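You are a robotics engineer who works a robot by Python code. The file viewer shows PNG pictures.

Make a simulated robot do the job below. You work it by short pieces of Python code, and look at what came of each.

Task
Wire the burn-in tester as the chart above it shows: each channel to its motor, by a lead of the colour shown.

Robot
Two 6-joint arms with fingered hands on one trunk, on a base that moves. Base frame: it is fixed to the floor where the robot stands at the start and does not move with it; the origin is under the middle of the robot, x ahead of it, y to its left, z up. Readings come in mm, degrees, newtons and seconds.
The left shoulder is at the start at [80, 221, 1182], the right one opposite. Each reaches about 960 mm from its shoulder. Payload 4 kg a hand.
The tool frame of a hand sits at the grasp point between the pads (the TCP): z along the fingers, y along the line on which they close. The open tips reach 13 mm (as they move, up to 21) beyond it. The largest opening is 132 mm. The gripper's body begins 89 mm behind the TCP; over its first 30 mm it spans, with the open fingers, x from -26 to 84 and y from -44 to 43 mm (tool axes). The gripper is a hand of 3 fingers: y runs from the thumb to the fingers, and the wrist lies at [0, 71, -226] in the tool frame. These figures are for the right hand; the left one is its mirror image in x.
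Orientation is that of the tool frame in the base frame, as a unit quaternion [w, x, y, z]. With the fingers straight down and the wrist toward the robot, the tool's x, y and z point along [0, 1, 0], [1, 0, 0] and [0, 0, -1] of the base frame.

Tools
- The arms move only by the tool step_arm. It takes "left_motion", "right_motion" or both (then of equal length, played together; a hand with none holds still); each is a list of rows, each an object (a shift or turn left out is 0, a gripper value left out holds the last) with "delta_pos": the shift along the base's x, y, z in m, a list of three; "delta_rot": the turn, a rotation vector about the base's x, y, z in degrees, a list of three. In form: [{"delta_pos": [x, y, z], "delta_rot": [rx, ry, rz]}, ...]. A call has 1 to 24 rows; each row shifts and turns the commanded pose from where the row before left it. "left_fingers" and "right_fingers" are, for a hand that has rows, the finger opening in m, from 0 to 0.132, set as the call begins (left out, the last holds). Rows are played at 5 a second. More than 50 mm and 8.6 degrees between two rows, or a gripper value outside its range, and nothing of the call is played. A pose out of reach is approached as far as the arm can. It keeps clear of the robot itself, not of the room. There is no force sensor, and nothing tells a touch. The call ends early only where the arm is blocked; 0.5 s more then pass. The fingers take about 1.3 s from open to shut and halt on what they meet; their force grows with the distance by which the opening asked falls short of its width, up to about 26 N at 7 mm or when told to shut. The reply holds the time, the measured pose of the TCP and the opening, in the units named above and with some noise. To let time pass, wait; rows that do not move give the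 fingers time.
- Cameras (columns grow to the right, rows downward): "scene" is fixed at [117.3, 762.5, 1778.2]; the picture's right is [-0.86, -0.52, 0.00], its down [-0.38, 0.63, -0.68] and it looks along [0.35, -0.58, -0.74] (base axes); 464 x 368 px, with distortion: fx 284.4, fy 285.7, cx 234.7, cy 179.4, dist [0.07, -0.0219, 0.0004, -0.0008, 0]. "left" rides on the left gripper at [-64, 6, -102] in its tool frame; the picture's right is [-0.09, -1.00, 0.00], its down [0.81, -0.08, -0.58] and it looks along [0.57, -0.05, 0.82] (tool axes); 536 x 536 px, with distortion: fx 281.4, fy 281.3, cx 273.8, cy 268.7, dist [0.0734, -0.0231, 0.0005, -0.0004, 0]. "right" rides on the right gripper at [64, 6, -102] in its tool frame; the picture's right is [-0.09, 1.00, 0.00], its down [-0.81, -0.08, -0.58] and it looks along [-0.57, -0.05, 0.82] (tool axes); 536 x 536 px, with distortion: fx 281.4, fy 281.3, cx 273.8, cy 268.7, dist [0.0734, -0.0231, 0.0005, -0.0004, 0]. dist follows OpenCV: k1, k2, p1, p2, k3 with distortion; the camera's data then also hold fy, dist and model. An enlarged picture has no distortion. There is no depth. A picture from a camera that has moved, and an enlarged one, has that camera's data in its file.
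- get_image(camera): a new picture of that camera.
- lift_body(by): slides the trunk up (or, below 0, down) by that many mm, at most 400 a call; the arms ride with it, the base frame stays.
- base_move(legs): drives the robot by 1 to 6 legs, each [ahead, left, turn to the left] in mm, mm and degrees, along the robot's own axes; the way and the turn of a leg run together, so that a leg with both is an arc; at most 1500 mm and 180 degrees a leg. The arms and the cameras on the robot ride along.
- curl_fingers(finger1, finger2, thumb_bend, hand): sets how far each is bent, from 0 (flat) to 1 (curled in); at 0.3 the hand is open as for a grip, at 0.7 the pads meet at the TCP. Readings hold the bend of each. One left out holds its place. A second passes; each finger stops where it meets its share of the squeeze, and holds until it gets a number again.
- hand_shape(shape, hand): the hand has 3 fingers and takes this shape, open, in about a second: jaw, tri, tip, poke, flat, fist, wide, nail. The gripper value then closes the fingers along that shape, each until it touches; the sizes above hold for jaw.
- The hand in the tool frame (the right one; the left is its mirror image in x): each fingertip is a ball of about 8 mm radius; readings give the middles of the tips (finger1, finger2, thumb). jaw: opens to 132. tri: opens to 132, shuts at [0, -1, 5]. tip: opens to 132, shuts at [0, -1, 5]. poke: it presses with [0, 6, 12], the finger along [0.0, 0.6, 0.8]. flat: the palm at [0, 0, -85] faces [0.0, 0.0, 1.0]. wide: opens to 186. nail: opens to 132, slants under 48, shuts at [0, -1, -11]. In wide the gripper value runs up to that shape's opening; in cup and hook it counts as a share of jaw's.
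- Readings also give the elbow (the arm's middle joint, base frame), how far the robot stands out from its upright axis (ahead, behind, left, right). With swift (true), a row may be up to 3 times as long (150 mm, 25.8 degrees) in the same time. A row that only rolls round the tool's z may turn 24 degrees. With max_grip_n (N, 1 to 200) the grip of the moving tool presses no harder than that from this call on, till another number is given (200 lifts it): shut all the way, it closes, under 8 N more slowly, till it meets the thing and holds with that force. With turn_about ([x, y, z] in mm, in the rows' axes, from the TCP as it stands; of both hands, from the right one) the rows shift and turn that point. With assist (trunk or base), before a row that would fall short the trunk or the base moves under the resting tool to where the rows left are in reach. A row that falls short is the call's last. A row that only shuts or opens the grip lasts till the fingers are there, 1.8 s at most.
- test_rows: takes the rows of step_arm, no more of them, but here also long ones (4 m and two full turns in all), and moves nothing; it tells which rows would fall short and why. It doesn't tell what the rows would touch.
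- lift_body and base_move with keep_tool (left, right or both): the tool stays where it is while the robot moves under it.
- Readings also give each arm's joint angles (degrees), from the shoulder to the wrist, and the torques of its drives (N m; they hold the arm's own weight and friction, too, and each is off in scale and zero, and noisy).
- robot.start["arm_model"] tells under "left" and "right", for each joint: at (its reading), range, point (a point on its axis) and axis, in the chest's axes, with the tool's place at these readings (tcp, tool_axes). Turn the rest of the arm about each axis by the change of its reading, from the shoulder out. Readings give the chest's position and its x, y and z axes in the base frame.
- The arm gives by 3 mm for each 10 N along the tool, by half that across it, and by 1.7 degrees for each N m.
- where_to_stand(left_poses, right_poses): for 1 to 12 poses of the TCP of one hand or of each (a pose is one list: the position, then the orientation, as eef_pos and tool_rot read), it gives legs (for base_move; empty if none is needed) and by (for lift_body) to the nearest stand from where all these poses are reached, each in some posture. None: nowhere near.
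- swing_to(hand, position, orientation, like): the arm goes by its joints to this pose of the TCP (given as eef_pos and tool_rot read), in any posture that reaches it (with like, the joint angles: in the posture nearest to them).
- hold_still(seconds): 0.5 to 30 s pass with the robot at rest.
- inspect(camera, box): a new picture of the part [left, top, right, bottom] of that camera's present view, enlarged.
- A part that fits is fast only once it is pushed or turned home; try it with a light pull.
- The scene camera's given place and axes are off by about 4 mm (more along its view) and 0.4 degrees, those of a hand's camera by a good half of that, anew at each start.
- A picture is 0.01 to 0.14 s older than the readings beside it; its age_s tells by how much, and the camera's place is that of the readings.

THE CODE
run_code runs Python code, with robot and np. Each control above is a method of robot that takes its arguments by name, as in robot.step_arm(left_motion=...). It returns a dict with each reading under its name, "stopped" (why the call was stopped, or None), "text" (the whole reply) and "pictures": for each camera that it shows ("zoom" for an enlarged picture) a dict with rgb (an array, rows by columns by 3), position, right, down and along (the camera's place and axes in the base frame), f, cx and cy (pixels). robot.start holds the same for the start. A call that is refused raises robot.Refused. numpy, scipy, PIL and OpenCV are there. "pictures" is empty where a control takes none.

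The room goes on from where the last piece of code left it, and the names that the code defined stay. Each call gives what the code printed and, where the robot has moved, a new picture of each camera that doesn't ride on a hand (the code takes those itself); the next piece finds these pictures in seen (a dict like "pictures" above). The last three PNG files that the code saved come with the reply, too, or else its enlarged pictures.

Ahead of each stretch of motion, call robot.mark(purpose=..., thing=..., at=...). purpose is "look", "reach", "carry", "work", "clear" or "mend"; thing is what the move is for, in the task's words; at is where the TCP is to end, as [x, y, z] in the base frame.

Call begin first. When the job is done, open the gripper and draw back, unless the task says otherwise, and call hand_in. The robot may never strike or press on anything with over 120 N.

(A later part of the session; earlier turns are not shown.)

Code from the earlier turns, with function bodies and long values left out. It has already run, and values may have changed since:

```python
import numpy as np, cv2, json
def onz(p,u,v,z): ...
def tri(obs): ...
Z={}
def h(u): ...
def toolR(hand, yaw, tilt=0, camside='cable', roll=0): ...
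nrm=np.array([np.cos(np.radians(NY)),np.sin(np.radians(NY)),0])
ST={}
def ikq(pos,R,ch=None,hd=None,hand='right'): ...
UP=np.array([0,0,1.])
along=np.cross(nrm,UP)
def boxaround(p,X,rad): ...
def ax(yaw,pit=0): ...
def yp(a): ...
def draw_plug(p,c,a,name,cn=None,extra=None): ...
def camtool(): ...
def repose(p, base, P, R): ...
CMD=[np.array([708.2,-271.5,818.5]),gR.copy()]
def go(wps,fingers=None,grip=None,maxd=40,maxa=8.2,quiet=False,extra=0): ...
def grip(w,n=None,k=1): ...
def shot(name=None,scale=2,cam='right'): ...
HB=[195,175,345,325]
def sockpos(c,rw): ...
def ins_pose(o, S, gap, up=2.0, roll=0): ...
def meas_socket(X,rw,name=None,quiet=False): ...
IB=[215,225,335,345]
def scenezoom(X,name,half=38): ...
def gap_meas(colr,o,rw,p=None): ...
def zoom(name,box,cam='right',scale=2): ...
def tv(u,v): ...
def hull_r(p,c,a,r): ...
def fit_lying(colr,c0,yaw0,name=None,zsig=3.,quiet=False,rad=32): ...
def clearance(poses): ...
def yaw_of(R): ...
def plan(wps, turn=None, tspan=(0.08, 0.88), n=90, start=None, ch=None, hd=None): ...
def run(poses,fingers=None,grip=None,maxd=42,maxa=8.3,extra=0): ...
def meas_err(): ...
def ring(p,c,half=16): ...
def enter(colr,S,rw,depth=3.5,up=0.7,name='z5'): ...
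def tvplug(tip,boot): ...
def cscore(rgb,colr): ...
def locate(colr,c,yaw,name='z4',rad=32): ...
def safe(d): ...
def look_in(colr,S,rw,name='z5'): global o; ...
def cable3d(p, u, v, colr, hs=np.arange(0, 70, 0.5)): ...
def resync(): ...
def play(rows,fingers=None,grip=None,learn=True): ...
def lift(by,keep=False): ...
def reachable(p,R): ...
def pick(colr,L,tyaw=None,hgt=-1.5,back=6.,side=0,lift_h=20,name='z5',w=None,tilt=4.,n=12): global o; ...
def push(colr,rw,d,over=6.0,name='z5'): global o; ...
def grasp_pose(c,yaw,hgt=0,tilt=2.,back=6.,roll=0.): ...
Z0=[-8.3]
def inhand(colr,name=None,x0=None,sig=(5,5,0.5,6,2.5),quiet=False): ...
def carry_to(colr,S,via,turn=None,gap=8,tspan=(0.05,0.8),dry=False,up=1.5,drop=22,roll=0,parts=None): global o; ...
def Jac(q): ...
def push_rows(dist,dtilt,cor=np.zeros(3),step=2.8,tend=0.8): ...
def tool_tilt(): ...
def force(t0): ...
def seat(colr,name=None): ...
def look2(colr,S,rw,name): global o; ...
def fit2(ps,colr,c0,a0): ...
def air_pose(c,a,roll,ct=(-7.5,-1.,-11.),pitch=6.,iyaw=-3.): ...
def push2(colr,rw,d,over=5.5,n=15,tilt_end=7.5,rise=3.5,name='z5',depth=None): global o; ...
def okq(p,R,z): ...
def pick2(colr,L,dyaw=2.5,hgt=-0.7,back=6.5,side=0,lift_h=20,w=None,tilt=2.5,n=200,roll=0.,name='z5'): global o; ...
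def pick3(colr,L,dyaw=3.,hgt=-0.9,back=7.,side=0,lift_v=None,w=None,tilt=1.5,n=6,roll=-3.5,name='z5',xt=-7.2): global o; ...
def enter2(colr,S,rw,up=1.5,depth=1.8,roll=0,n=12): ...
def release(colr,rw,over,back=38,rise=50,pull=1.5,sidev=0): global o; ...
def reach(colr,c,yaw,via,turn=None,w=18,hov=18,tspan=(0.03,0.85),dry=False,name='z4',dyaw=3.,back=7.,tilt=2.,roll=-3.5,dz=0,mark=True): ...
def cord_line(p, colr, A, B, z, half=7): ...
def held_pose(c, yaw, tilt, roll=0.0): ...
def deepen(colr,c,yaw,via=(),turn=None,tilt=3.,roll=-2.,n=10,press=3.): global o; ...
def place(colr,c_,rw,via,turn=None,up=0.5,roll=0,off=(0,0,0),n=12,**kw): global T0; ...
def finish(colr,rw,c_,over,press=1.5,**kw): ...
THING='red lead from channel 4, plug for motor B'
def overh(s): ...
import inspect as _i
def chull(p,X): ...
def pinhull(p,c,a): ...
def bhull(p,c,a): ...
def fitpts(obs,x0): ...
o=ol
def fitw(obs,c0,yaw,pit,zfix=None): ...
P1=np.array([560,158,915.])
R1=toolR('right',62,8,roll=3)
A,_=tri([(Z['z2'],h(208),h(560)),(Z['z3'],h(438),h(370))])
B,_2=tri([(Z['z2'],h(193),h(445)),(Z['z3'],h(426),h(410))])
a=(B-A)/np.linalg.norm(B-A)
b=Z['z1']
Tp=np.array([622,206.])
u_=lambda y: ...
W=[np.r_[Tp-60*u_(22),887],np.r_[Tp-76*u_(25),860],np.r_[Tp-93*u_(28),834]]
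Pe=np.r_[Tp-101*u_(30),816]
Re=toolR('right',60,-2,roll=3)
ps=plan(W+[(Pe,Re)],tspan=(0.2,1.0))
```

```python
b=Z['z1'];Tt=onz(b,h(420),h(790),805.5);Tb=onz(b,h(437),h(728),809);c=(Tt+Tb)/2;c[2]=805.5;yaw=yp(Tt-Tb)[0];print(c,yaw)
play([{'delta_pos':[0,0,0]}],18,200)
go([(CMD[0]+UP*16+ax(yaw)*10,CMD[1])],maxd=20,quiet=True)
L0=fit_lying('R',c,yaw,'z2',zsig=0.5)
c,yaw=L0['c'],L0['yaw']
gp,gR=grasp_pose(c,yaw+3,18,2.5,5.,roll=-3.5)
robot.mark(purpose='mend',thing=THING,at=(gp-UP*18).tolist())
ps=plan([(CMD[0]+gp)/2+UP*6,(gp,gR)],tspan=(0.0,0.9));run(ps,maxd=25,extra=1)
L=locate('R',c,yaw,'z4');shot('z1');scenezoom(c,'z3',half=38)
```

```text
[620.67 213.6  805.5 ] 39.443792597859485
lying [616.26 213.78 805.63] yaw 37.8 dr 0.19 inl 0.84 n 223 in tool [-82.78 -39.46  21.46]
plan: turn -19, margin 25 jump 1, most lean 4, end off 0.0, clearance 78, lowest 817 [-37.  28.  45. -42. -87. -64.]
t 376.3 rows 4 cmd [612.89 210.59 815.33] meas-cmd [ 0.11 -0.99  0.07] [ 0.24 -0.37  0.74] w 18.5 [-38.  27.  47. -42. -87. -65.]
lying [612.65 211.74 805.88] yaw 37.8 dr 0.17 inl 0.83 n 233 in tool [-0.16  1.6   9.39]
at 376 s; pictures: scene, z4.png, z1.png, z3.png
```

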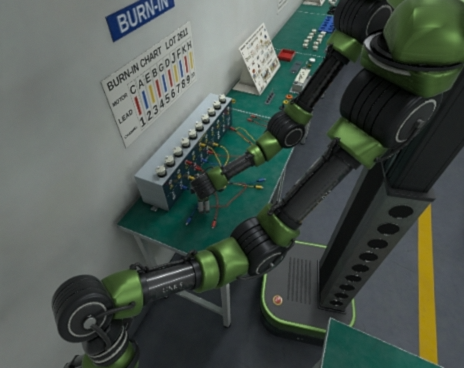

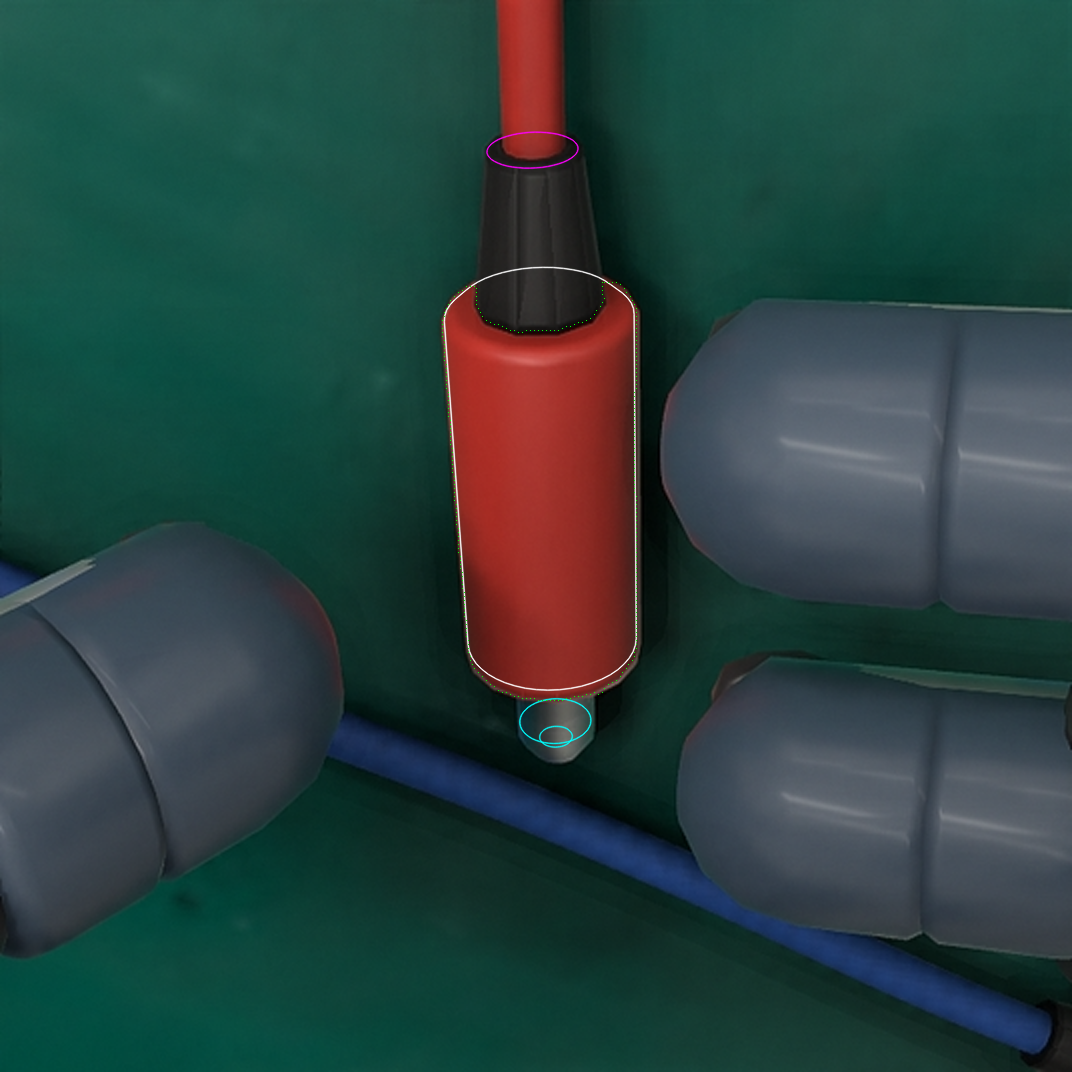

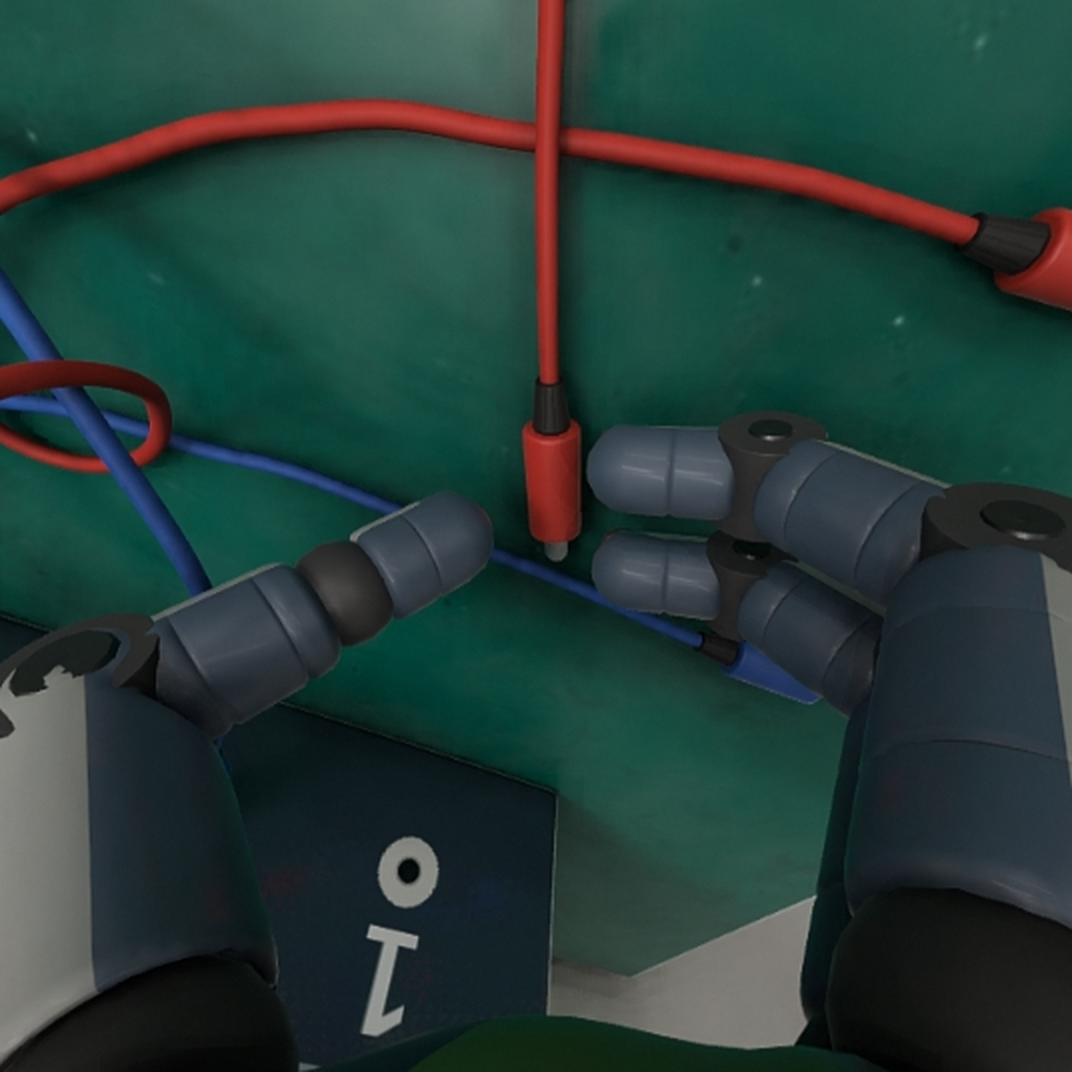

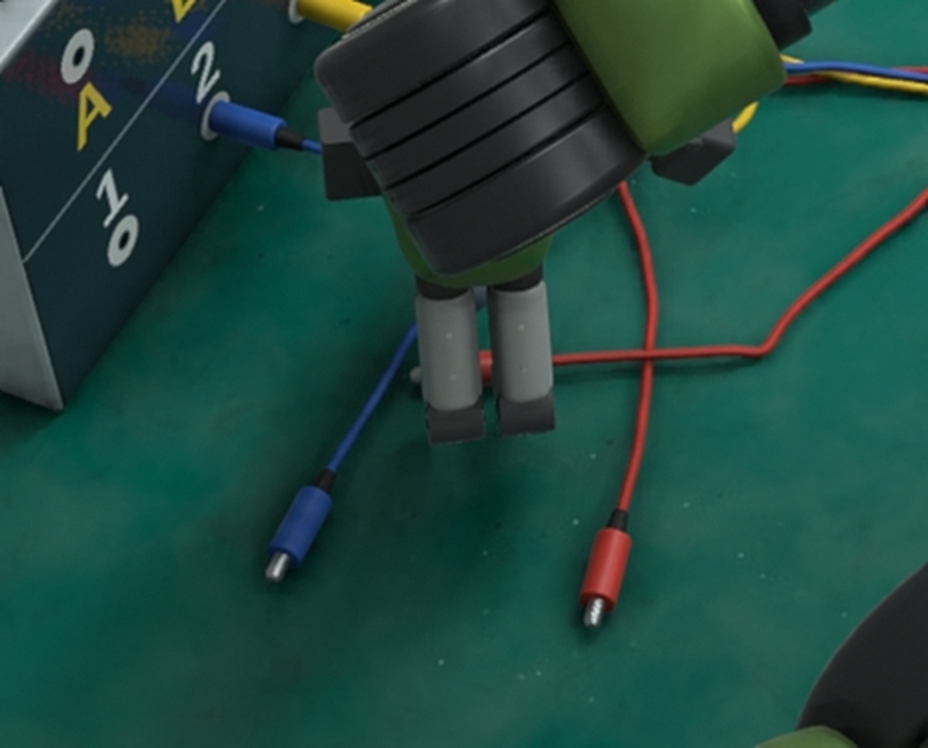

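```python
ph=Z['z4'] if 'z4' in Z and False else zoom('z2',boxaround(shot(),L['c'],22))
print(meas_err())
```

```text
[ 0.71 -0.86 -0.34]
at 376 s; pictures: z2.png
```

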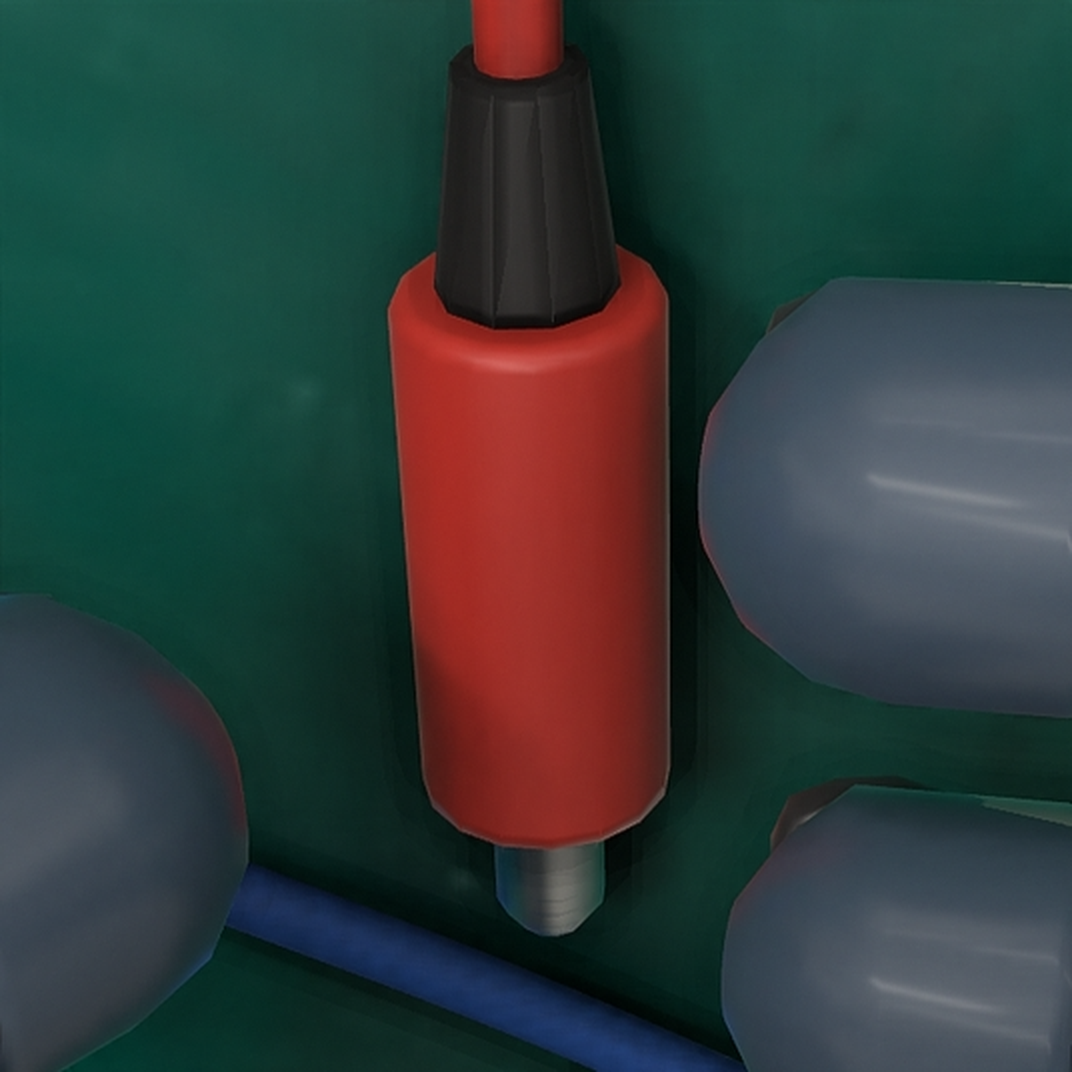

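```python
obs=[(ph,'b',[(389,312),(396,420),(410,600),(423,780),(432,806),(470,835),(530,847),(590,841),(640,819),(666,793),(669,760),(668,600),(668,420),(668,300),(652,267),(402,278)]),
     (ph,'p',[(496,860),(498,895),(605,860),(604,897),(552,936),(520,923),(580,927)]),
     (ph,'t',[(449,70),(441,180),(436,280),(590,66),(604,160),(617,250),(468,46),(572,45)])]
c2,a2=fitw(obs,L['c'],38,0)
draw_plug(ph,c2,a2,'z4')
print(CMD[1].T@(c2-CMD[0]))
```

```text
fit [610.96 210.93 809.61  37.8    0.32] res [ 0.01  0.05  0.01  0.02 -0.01 -0.05 -0.14 -0.16 -0.13  0.02 -0.03 -0.04 -0.01  0.02  0.09  0.07  0.06  0.05  0.12  0.05  0.12  0.03  0.18  0.1   0.22  0.23
  0.14  0.23  0.3  -0.16 -0.22] sd [0.17 0.11 0.34 0.09 0.5 ]
[1.48 1.86 5.56]
at 376 s; pictures: z4.png
```

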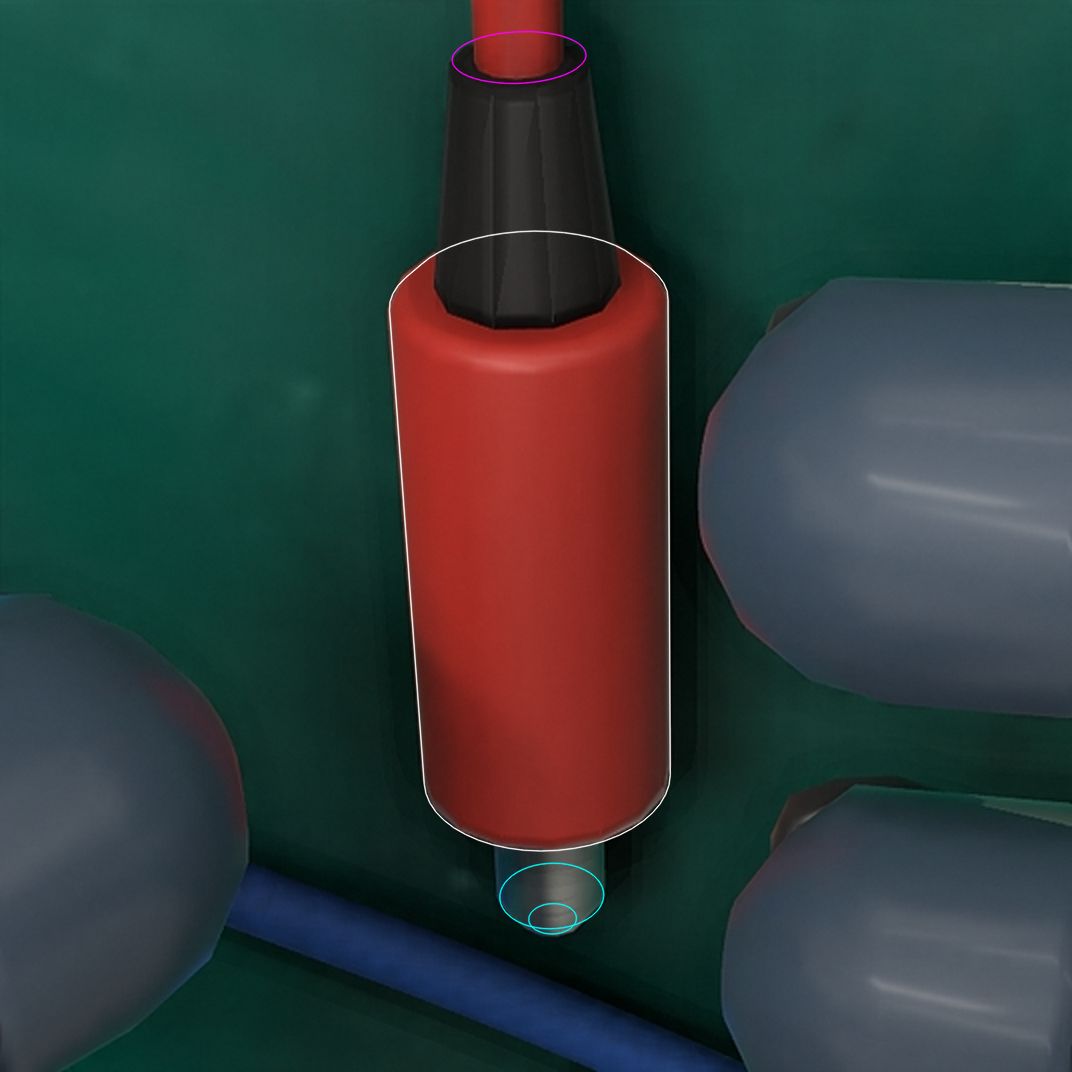

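```python
def pick4(colr,L,dyaw=3.,hgt=-1.1,back=4.3,side=0,lift_v=None,w=None,tilt=2.5,n=6,roll=-3.5,name='z5'):
    global o
    yaw=L['yaw']+dyaw
    gp,gR=grasp_pose(L['c']+side*np.cross(UP,ax(yaw)),yaw,hgt,back=back,tilt=tilt,roll=roll);tq0=list(ST['right_joint torques'])
    assert reachable(gp,gR),'out of reach';assert clearance([(gp,gR)])[0]>2,'panel'
    wps=[(gp+UP*4,gR)]
    if np.linalg.norm((gp-CMD[0])[:2])>4: wps=[(gp+UP*min(14,CMD[0][2]-gp[2]),gR)]+wps
    go(wps,maxd=8,quiet=True,fingers=w,grip=200 if w else None)
    e=meas_err();L2=fit_lying(colr,L['c'],L['yaw'],None,zsig=0.25,quiet=True);ds=np.zeros(3)
    if L2 is not None and L2['inl']>0.6: ds=(L2['c']-L['c']);ds[2]=0;ds=ax(yaw)*np.clip(ds@ax(yaw),-2.5,2.5)
    print('shift',ds.round(1))
    go([(gp+ds,gR)],maxd=5,quiet=True);e=meas_err();zz=CMD[0][2]+e[2];print('down: z %.1f'%zz,e);force(tq0)
    assert zz<800.6,'not down'
    zoom('z2',HB)
    grip(0,n);s=seat(colr,'z3')
    lv=UP*14 if lift_v is None else np.array(lift_v)
    robot.mark(purpose='carry',thing=THING,at=(CMD[0]+lv).tolist())
    go([(CMD[0]+lv,CMD[1])],maxd=8,quiet=True);s=seat(colr);print(ST['right_fingertips'])
    o=inhand(colr,name,x0=[-back,-1,Z0[0],-3.5,tilt]);return o
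Z0[0]=-8.3
print(reachable(*grasp_pose(L['c'],L['yaw']+3,-1.1,2.5,4.3,roll=-3.5)), ikq(*grasp_pose(L['c'],L['yaw']+3,-1.1,2.5,4.3,roll=-3.5)))
pick4('R',L,n=5);
```

```text
True [-37.58  29.68  38.27 -42.11 -83.68 -61.06]
shift [-0.4 -0.4 -0. ]
down: z 797.5 [1.59 0.76 0.97]
force fwd 3.4 along -1.7 up -6.5, moment about left 0.59
t 378.6 w 8.1 [[12.0, 12.3, -11.3], [-11.8, 10.2, -9.7], [-0.1, -14.1, -12.1]] meas-cmd [1.33 1.06 1.71]
seat: thumb 452.1 finger 615.7 gap 163.6 | front 890.1 junction 489.8 length 400.3 w 8.1
seat: thumb 471.9 finger 614.3 gap 142.5 | front 894.6 junction 487.3 length 407.2 w 7.3
[[12.0, 12.3, -11.3], [-12.0, 10.6, -11.0], [-0.2, -12.9, -11.9]]
in hand [-2.65 -1.25 -8.66 -3.81 -0.43] tip [-24.6   -2.71  -8.83] inl 0.97 n 131
at 379 s; pictures: scene, z2.png, z3.png, z5.png
```

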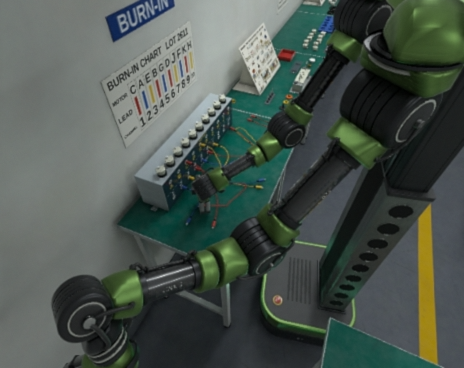

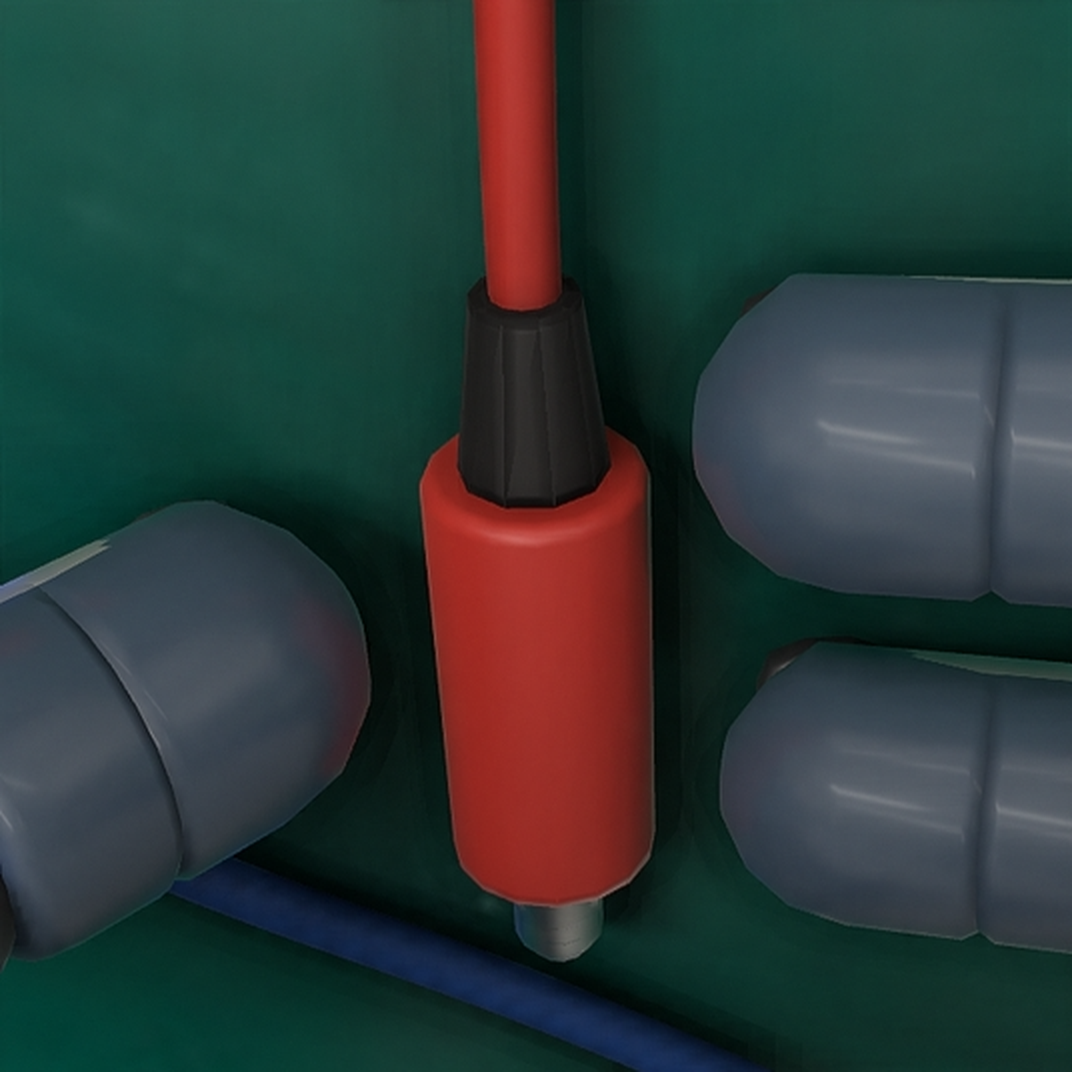

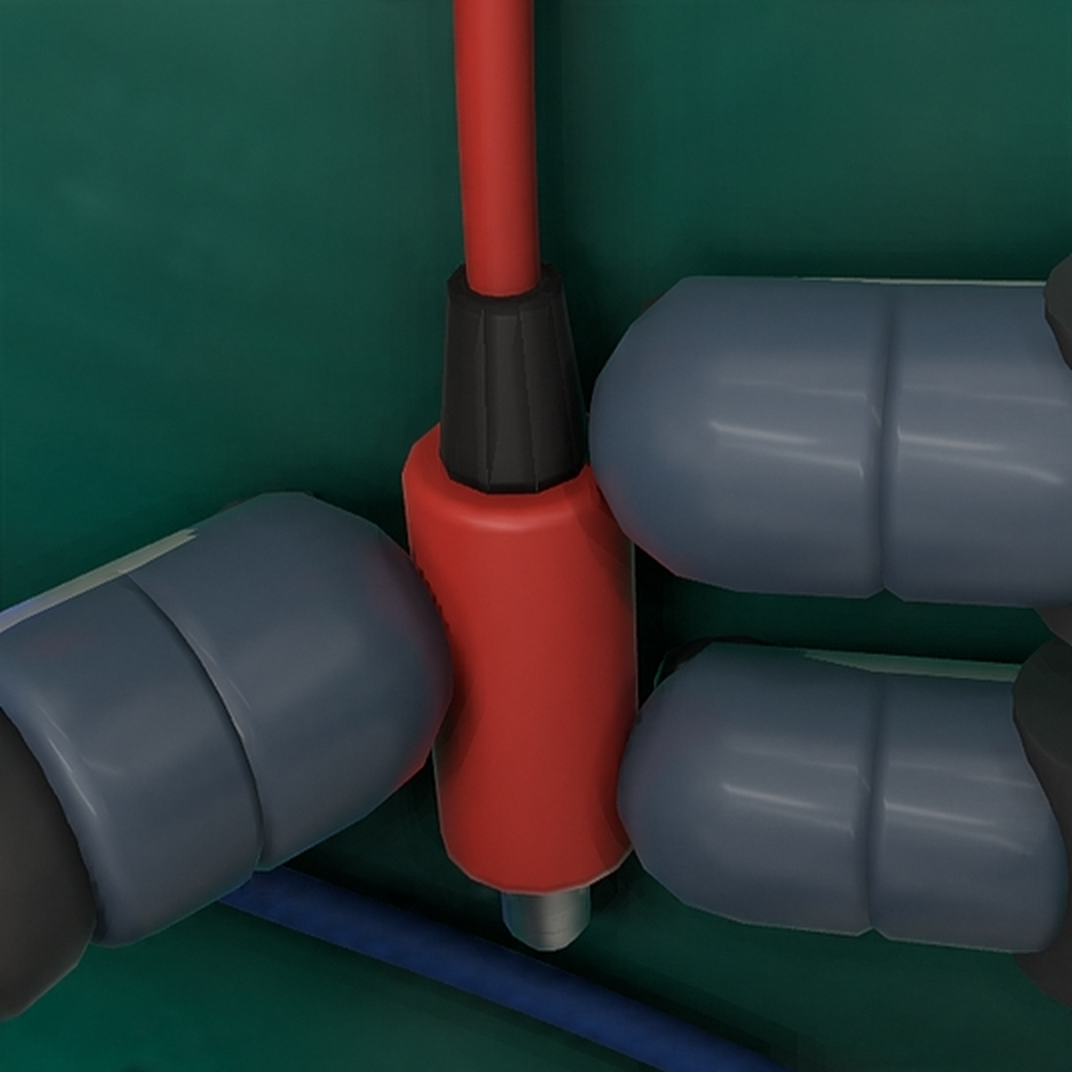

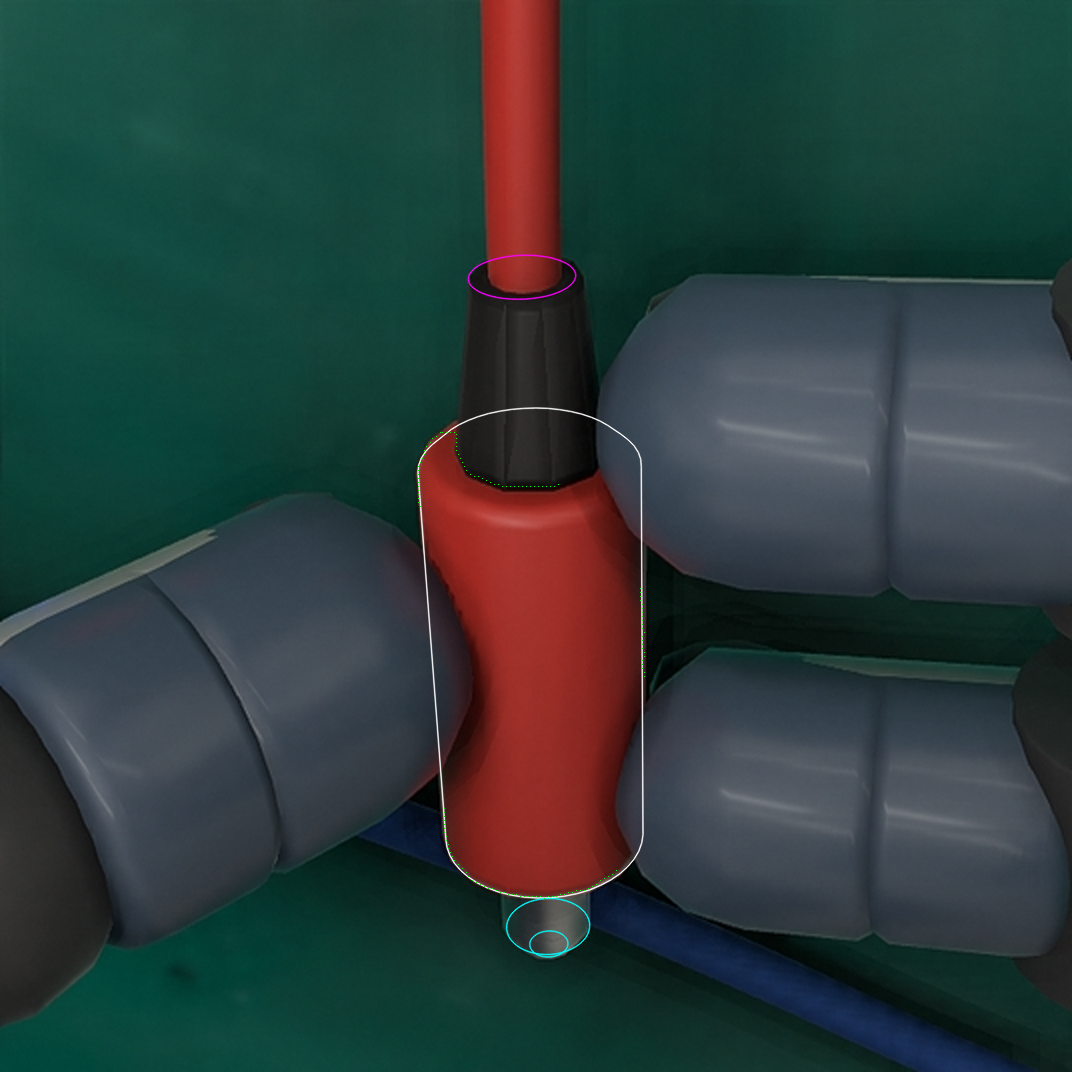

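```python
S=sockpos(2,1)-2.8*nrm+0.8*along+1.6*UP
carry_to('R',S,[[622,205,880],[655,188,922]],None,up=0.5,gap=6,roll=5,drop=3,tspan=(0.1,0.75));T0=list(ST['right_joint torques'])
s=seat('R');S,d=look_in('R',S,1,'z2');shot('z1');print(ST['right_fingertips'],tool_tilt())
```

```text
in hand [-2.76 -1.29 -8.52 -3.73 -0.72] tip [-24.71  -2.72  -8.79] inl 0.90 n 121
plan: turn -30, margin 5 jump 1, most lean 7, end off 0.0, clearance 13, lowest 812 [ -24.   34.   56.  -31. -108.  -62.]
t 381.5 rows 9 [707.89 182.86 929.43] err [ 0.06  0.82 -1.54] w 6.7 [ -24.   35.   55.  -31. -107.  -62.] [0.76, 20.43, -0.38, 6.26, -0.36, -0.1, -0.13]
seat: thumb 476.7 finger 616.3 gap 139.6 | front 892.6 junction 485.9 length 406.8 w 6.7
in hand [-2.58 -1.09 -8.6  -3.59 -0.28] tip [-24.54  -2.47  -8.71] inl 0.99 n 130
socket moved fwd 0.57 along -0.07 up 1.21  r 9.154 n 511  on plane: along -0.04 up 1.78
tip rel socket: fwd -6.76 along -0.18 up -1.27 axis yaw/pitch 7.8 0.1
[[12.0, 12.3, -11.3], [-12.5, 11.0, -10.0], [0.4, -12.4, -12.3]] -0.2264020351090915
at 381 s; pictures: scene, z2.png, z1.png
```

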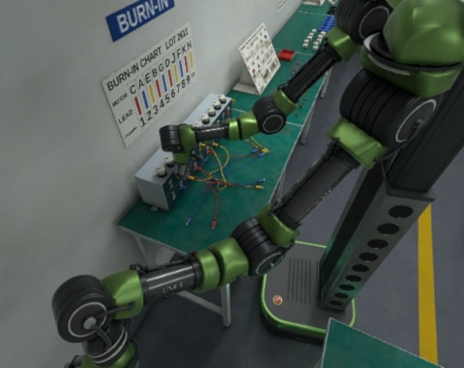

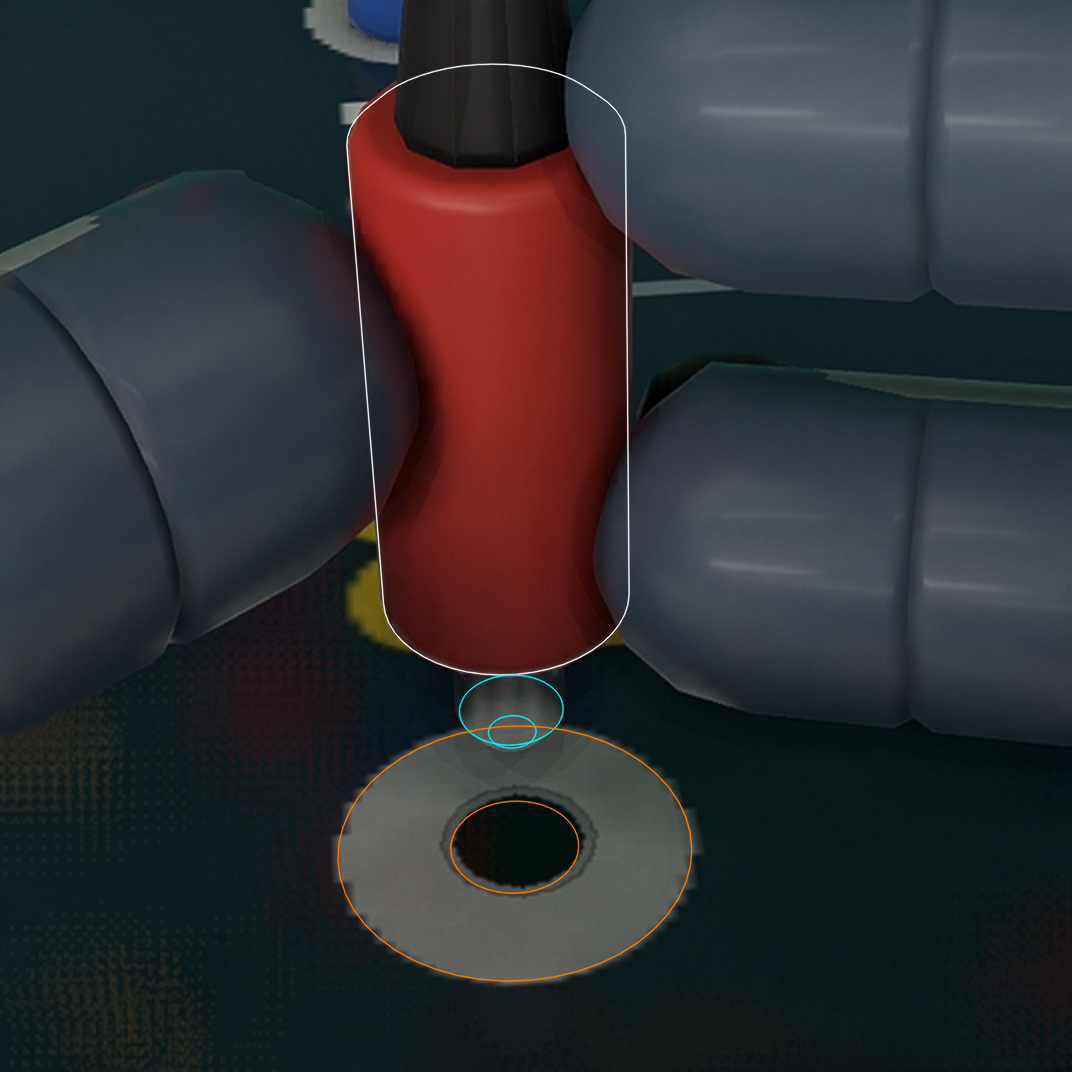

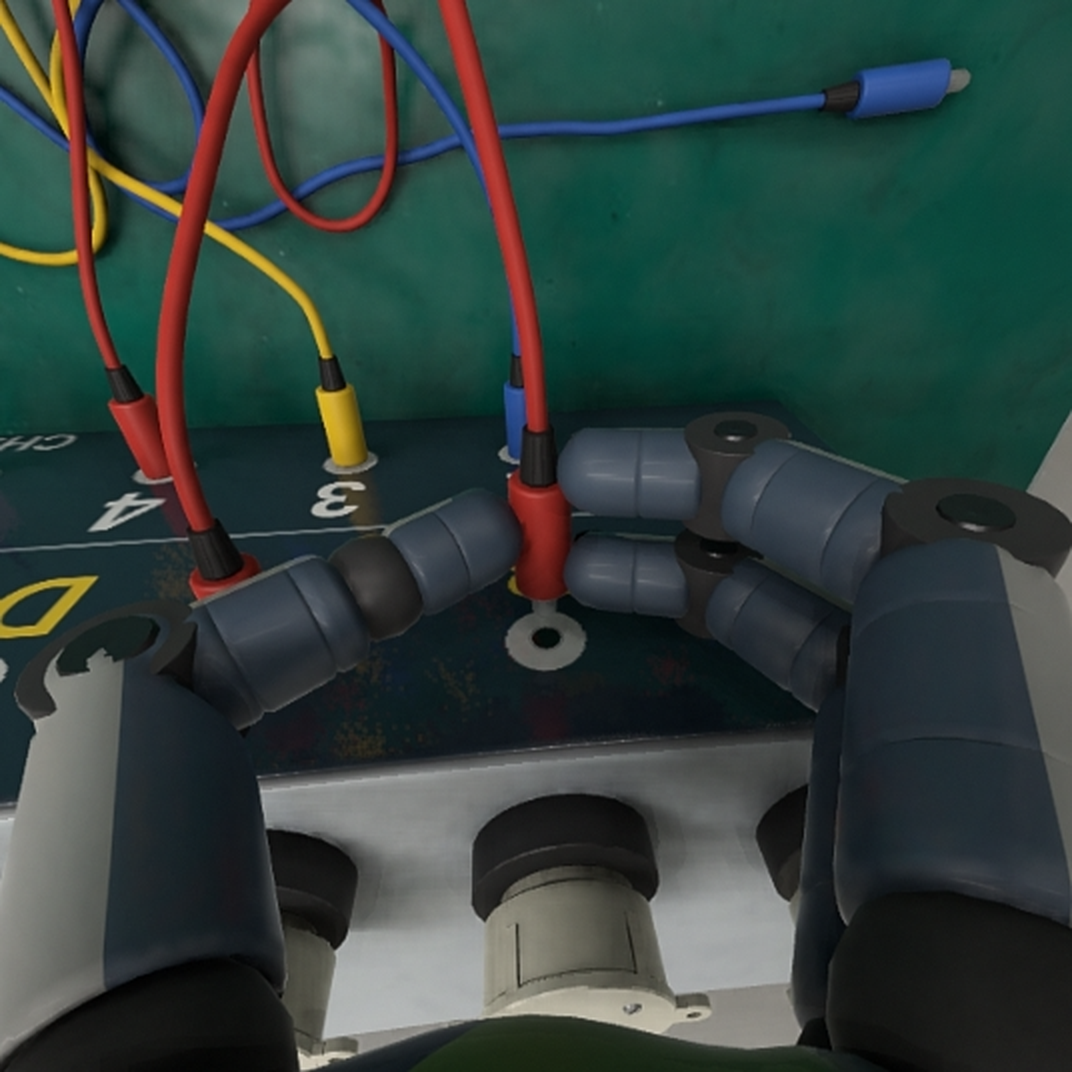

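```python
robot.mark(purpose='work',thing=THING,at=ins_pose(o,S,-9,roll=5)[0].tolist())
S2,d=enter2('R',S,1,up=1.5,roll=5,n=7);seat('R');force(T0)
if abs(d@along)<1 and d@nrm>0.5:
    rows=push_rows(5.5-min(d@nrm,1.8)+1.0,1.5,step=2.4);play(rows+[{'delta_pos':[0,0,0]}]);force(T0);seat('R')
    o=inhand('R',None,x0=o['x']) or o
    gap_meas('R',o,1,zoom('z5',IB));print(ST['right_fingertips'],meas_err())
```

```text
in hand [-2.72 -1.08 -8.63 -4.   -1.56] tip [-24.66  -2.61  -9.23] inl 0.98 n 129
socket moved fwd 0.22 along -0.55 up -1.08  r 9.188 n 409  on plane: along -0.53 up -0.85
tip rel socket: fwd -2.68 along 0.71 up 1.37 axis yaw/pitch 7.1 2.7
seat: thumb 478.6 finger 611.9 gap 133.3 | front 897.2 junction 484.0 length 413.2 w 6.7
no plug in hand
Traceback (most recent call last):
  File "code182", line 2, in <module>
    S2,d=enter2('R',S,1,up=1.5,roll=5,n=7);seat('R');force(T0)
         ~~~~~~^^^^^^^^^^^^^^^^^^^^^^^^^^^
  File "code138", line 7, in enter2
    return look2(colr,S2,rw,'z3')
  File "code109", line 5, in look2
    zoom(name,HB);shot('r2');raise RuntimeError('plug not as expected in hand')
                             ^^^^^^^^^^^^^^^^^^^^^^^^^^^^^^^^^^^^^^^^^^^^^^^^^^
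RuntimeError: plug not as expected in hand
at 384 s; pictures: scene, z4.png, z3.png, r2.png
```

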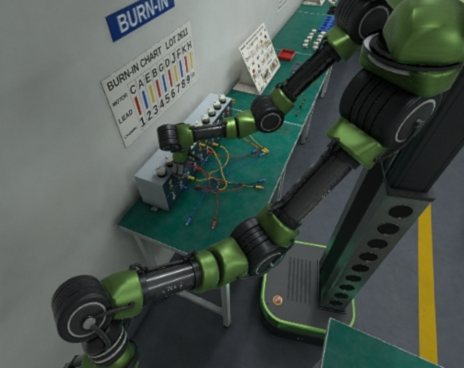

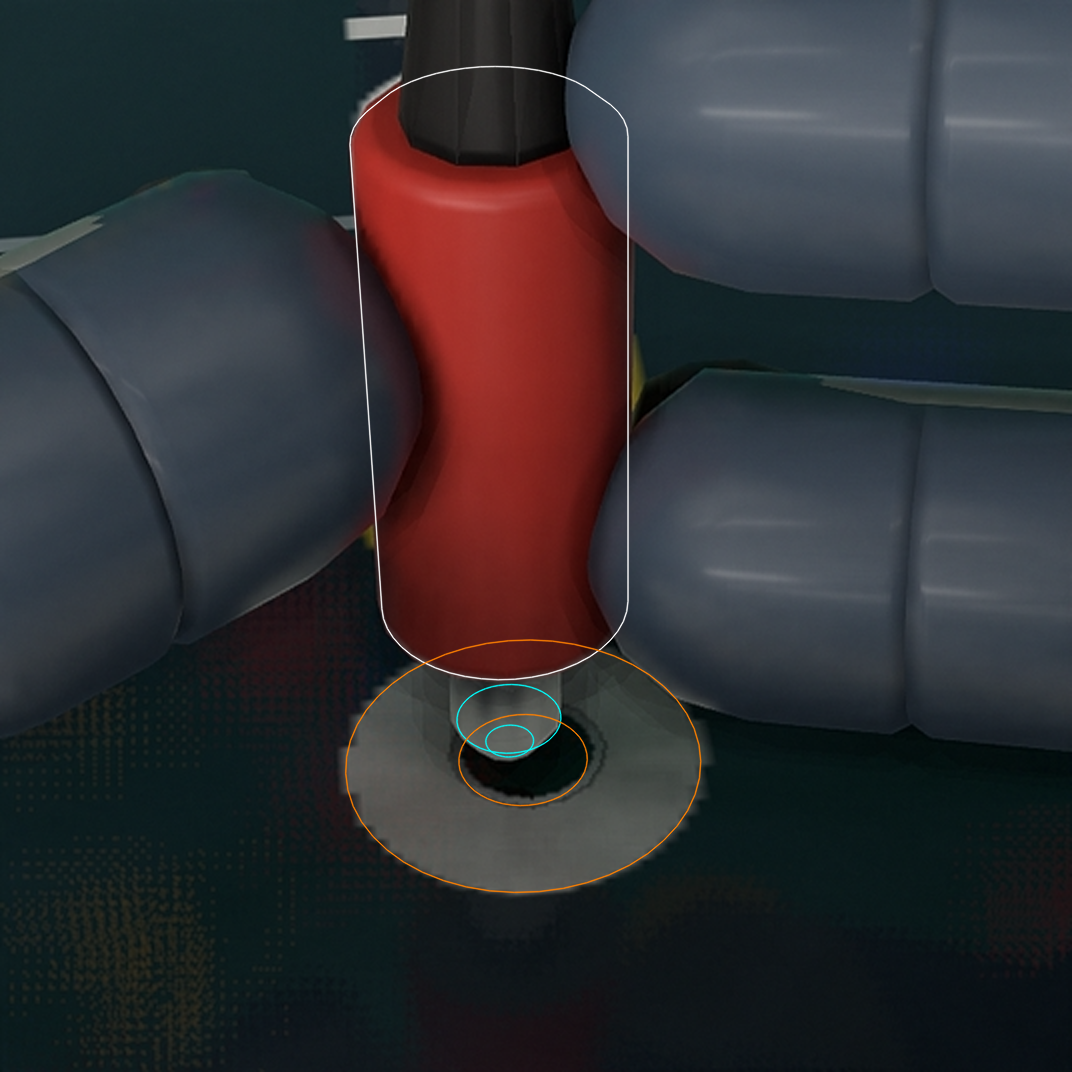

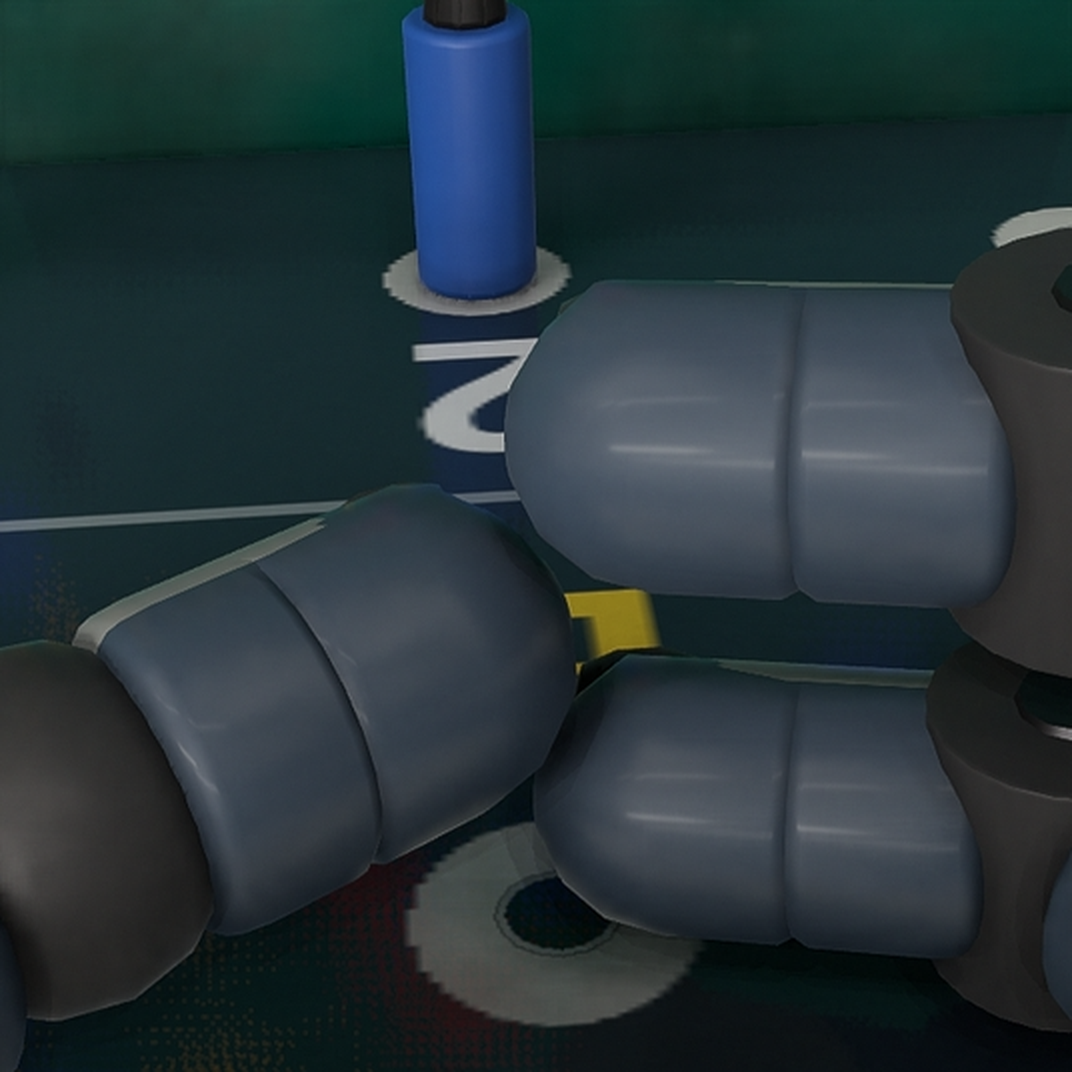

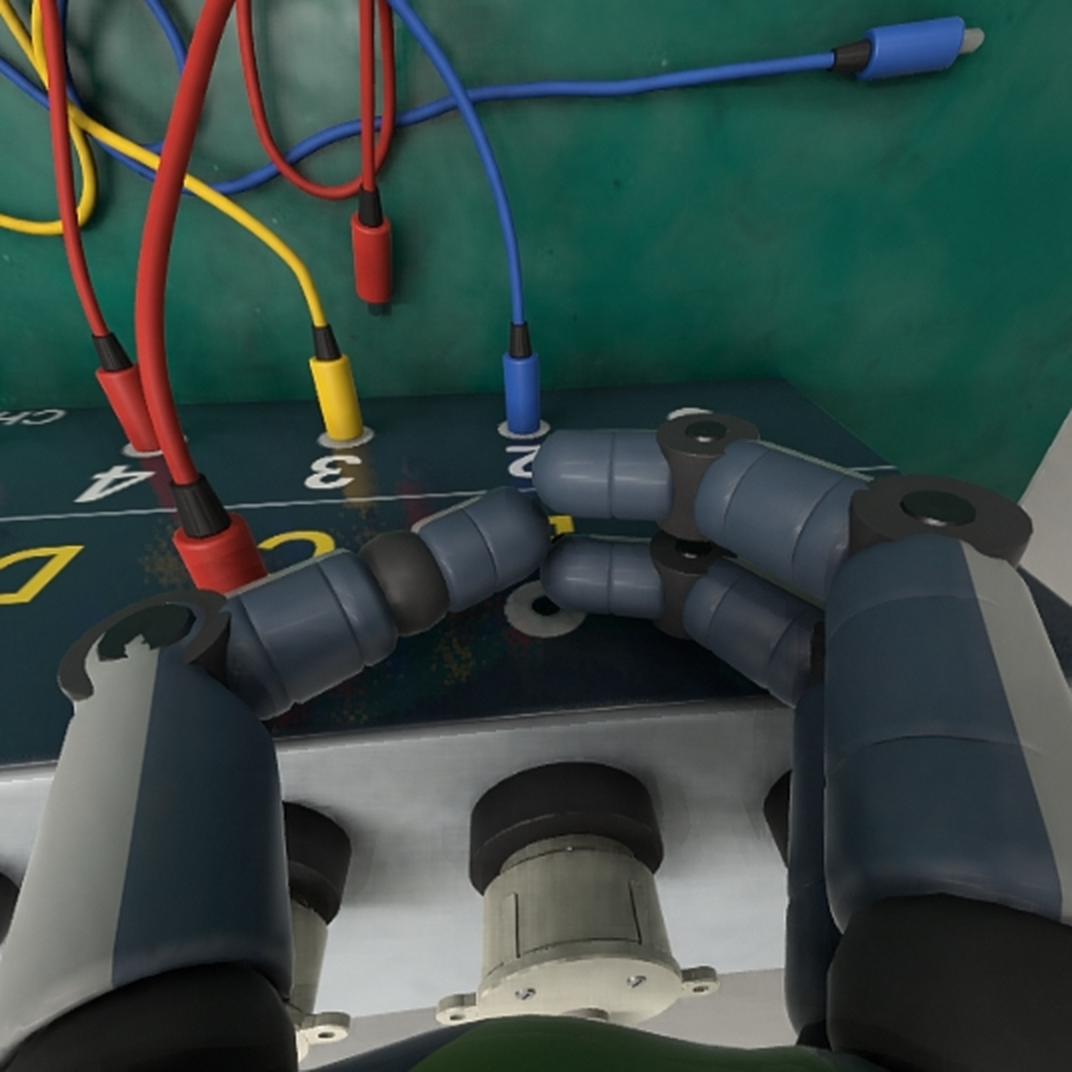

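```python
o_last=o
m=meas_socket(S,1,quiet=False)
p=zoom('z2',[235,265,305,335])
b=shot('z1')
for nm,cc in (('z3',2),('z4',3)):
    zoom(nm,boxaround(b,sockpos(cc,0)-nrm*15,26))
print(meas_err())
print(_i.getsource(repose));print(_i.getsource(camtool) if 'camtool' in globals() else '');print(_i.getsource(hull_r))
Z['z1'].keys()
```

```text
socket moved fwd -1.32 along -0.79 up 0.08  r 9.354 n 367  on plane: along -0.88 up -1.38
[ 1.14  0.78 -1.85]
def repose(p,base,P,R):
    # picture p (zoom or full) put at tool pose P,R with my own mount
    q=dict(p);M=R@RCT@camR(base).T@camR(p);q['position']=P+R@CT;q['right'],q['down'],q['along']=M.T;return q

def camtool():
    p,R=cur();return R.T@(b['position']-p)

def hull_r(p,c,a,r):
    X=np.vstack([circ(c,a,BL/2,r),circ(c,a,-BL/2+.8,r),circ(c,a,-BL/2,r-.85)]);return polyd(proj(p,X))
at 384 s; pictures: z1.png, z3.png, z4.png
```

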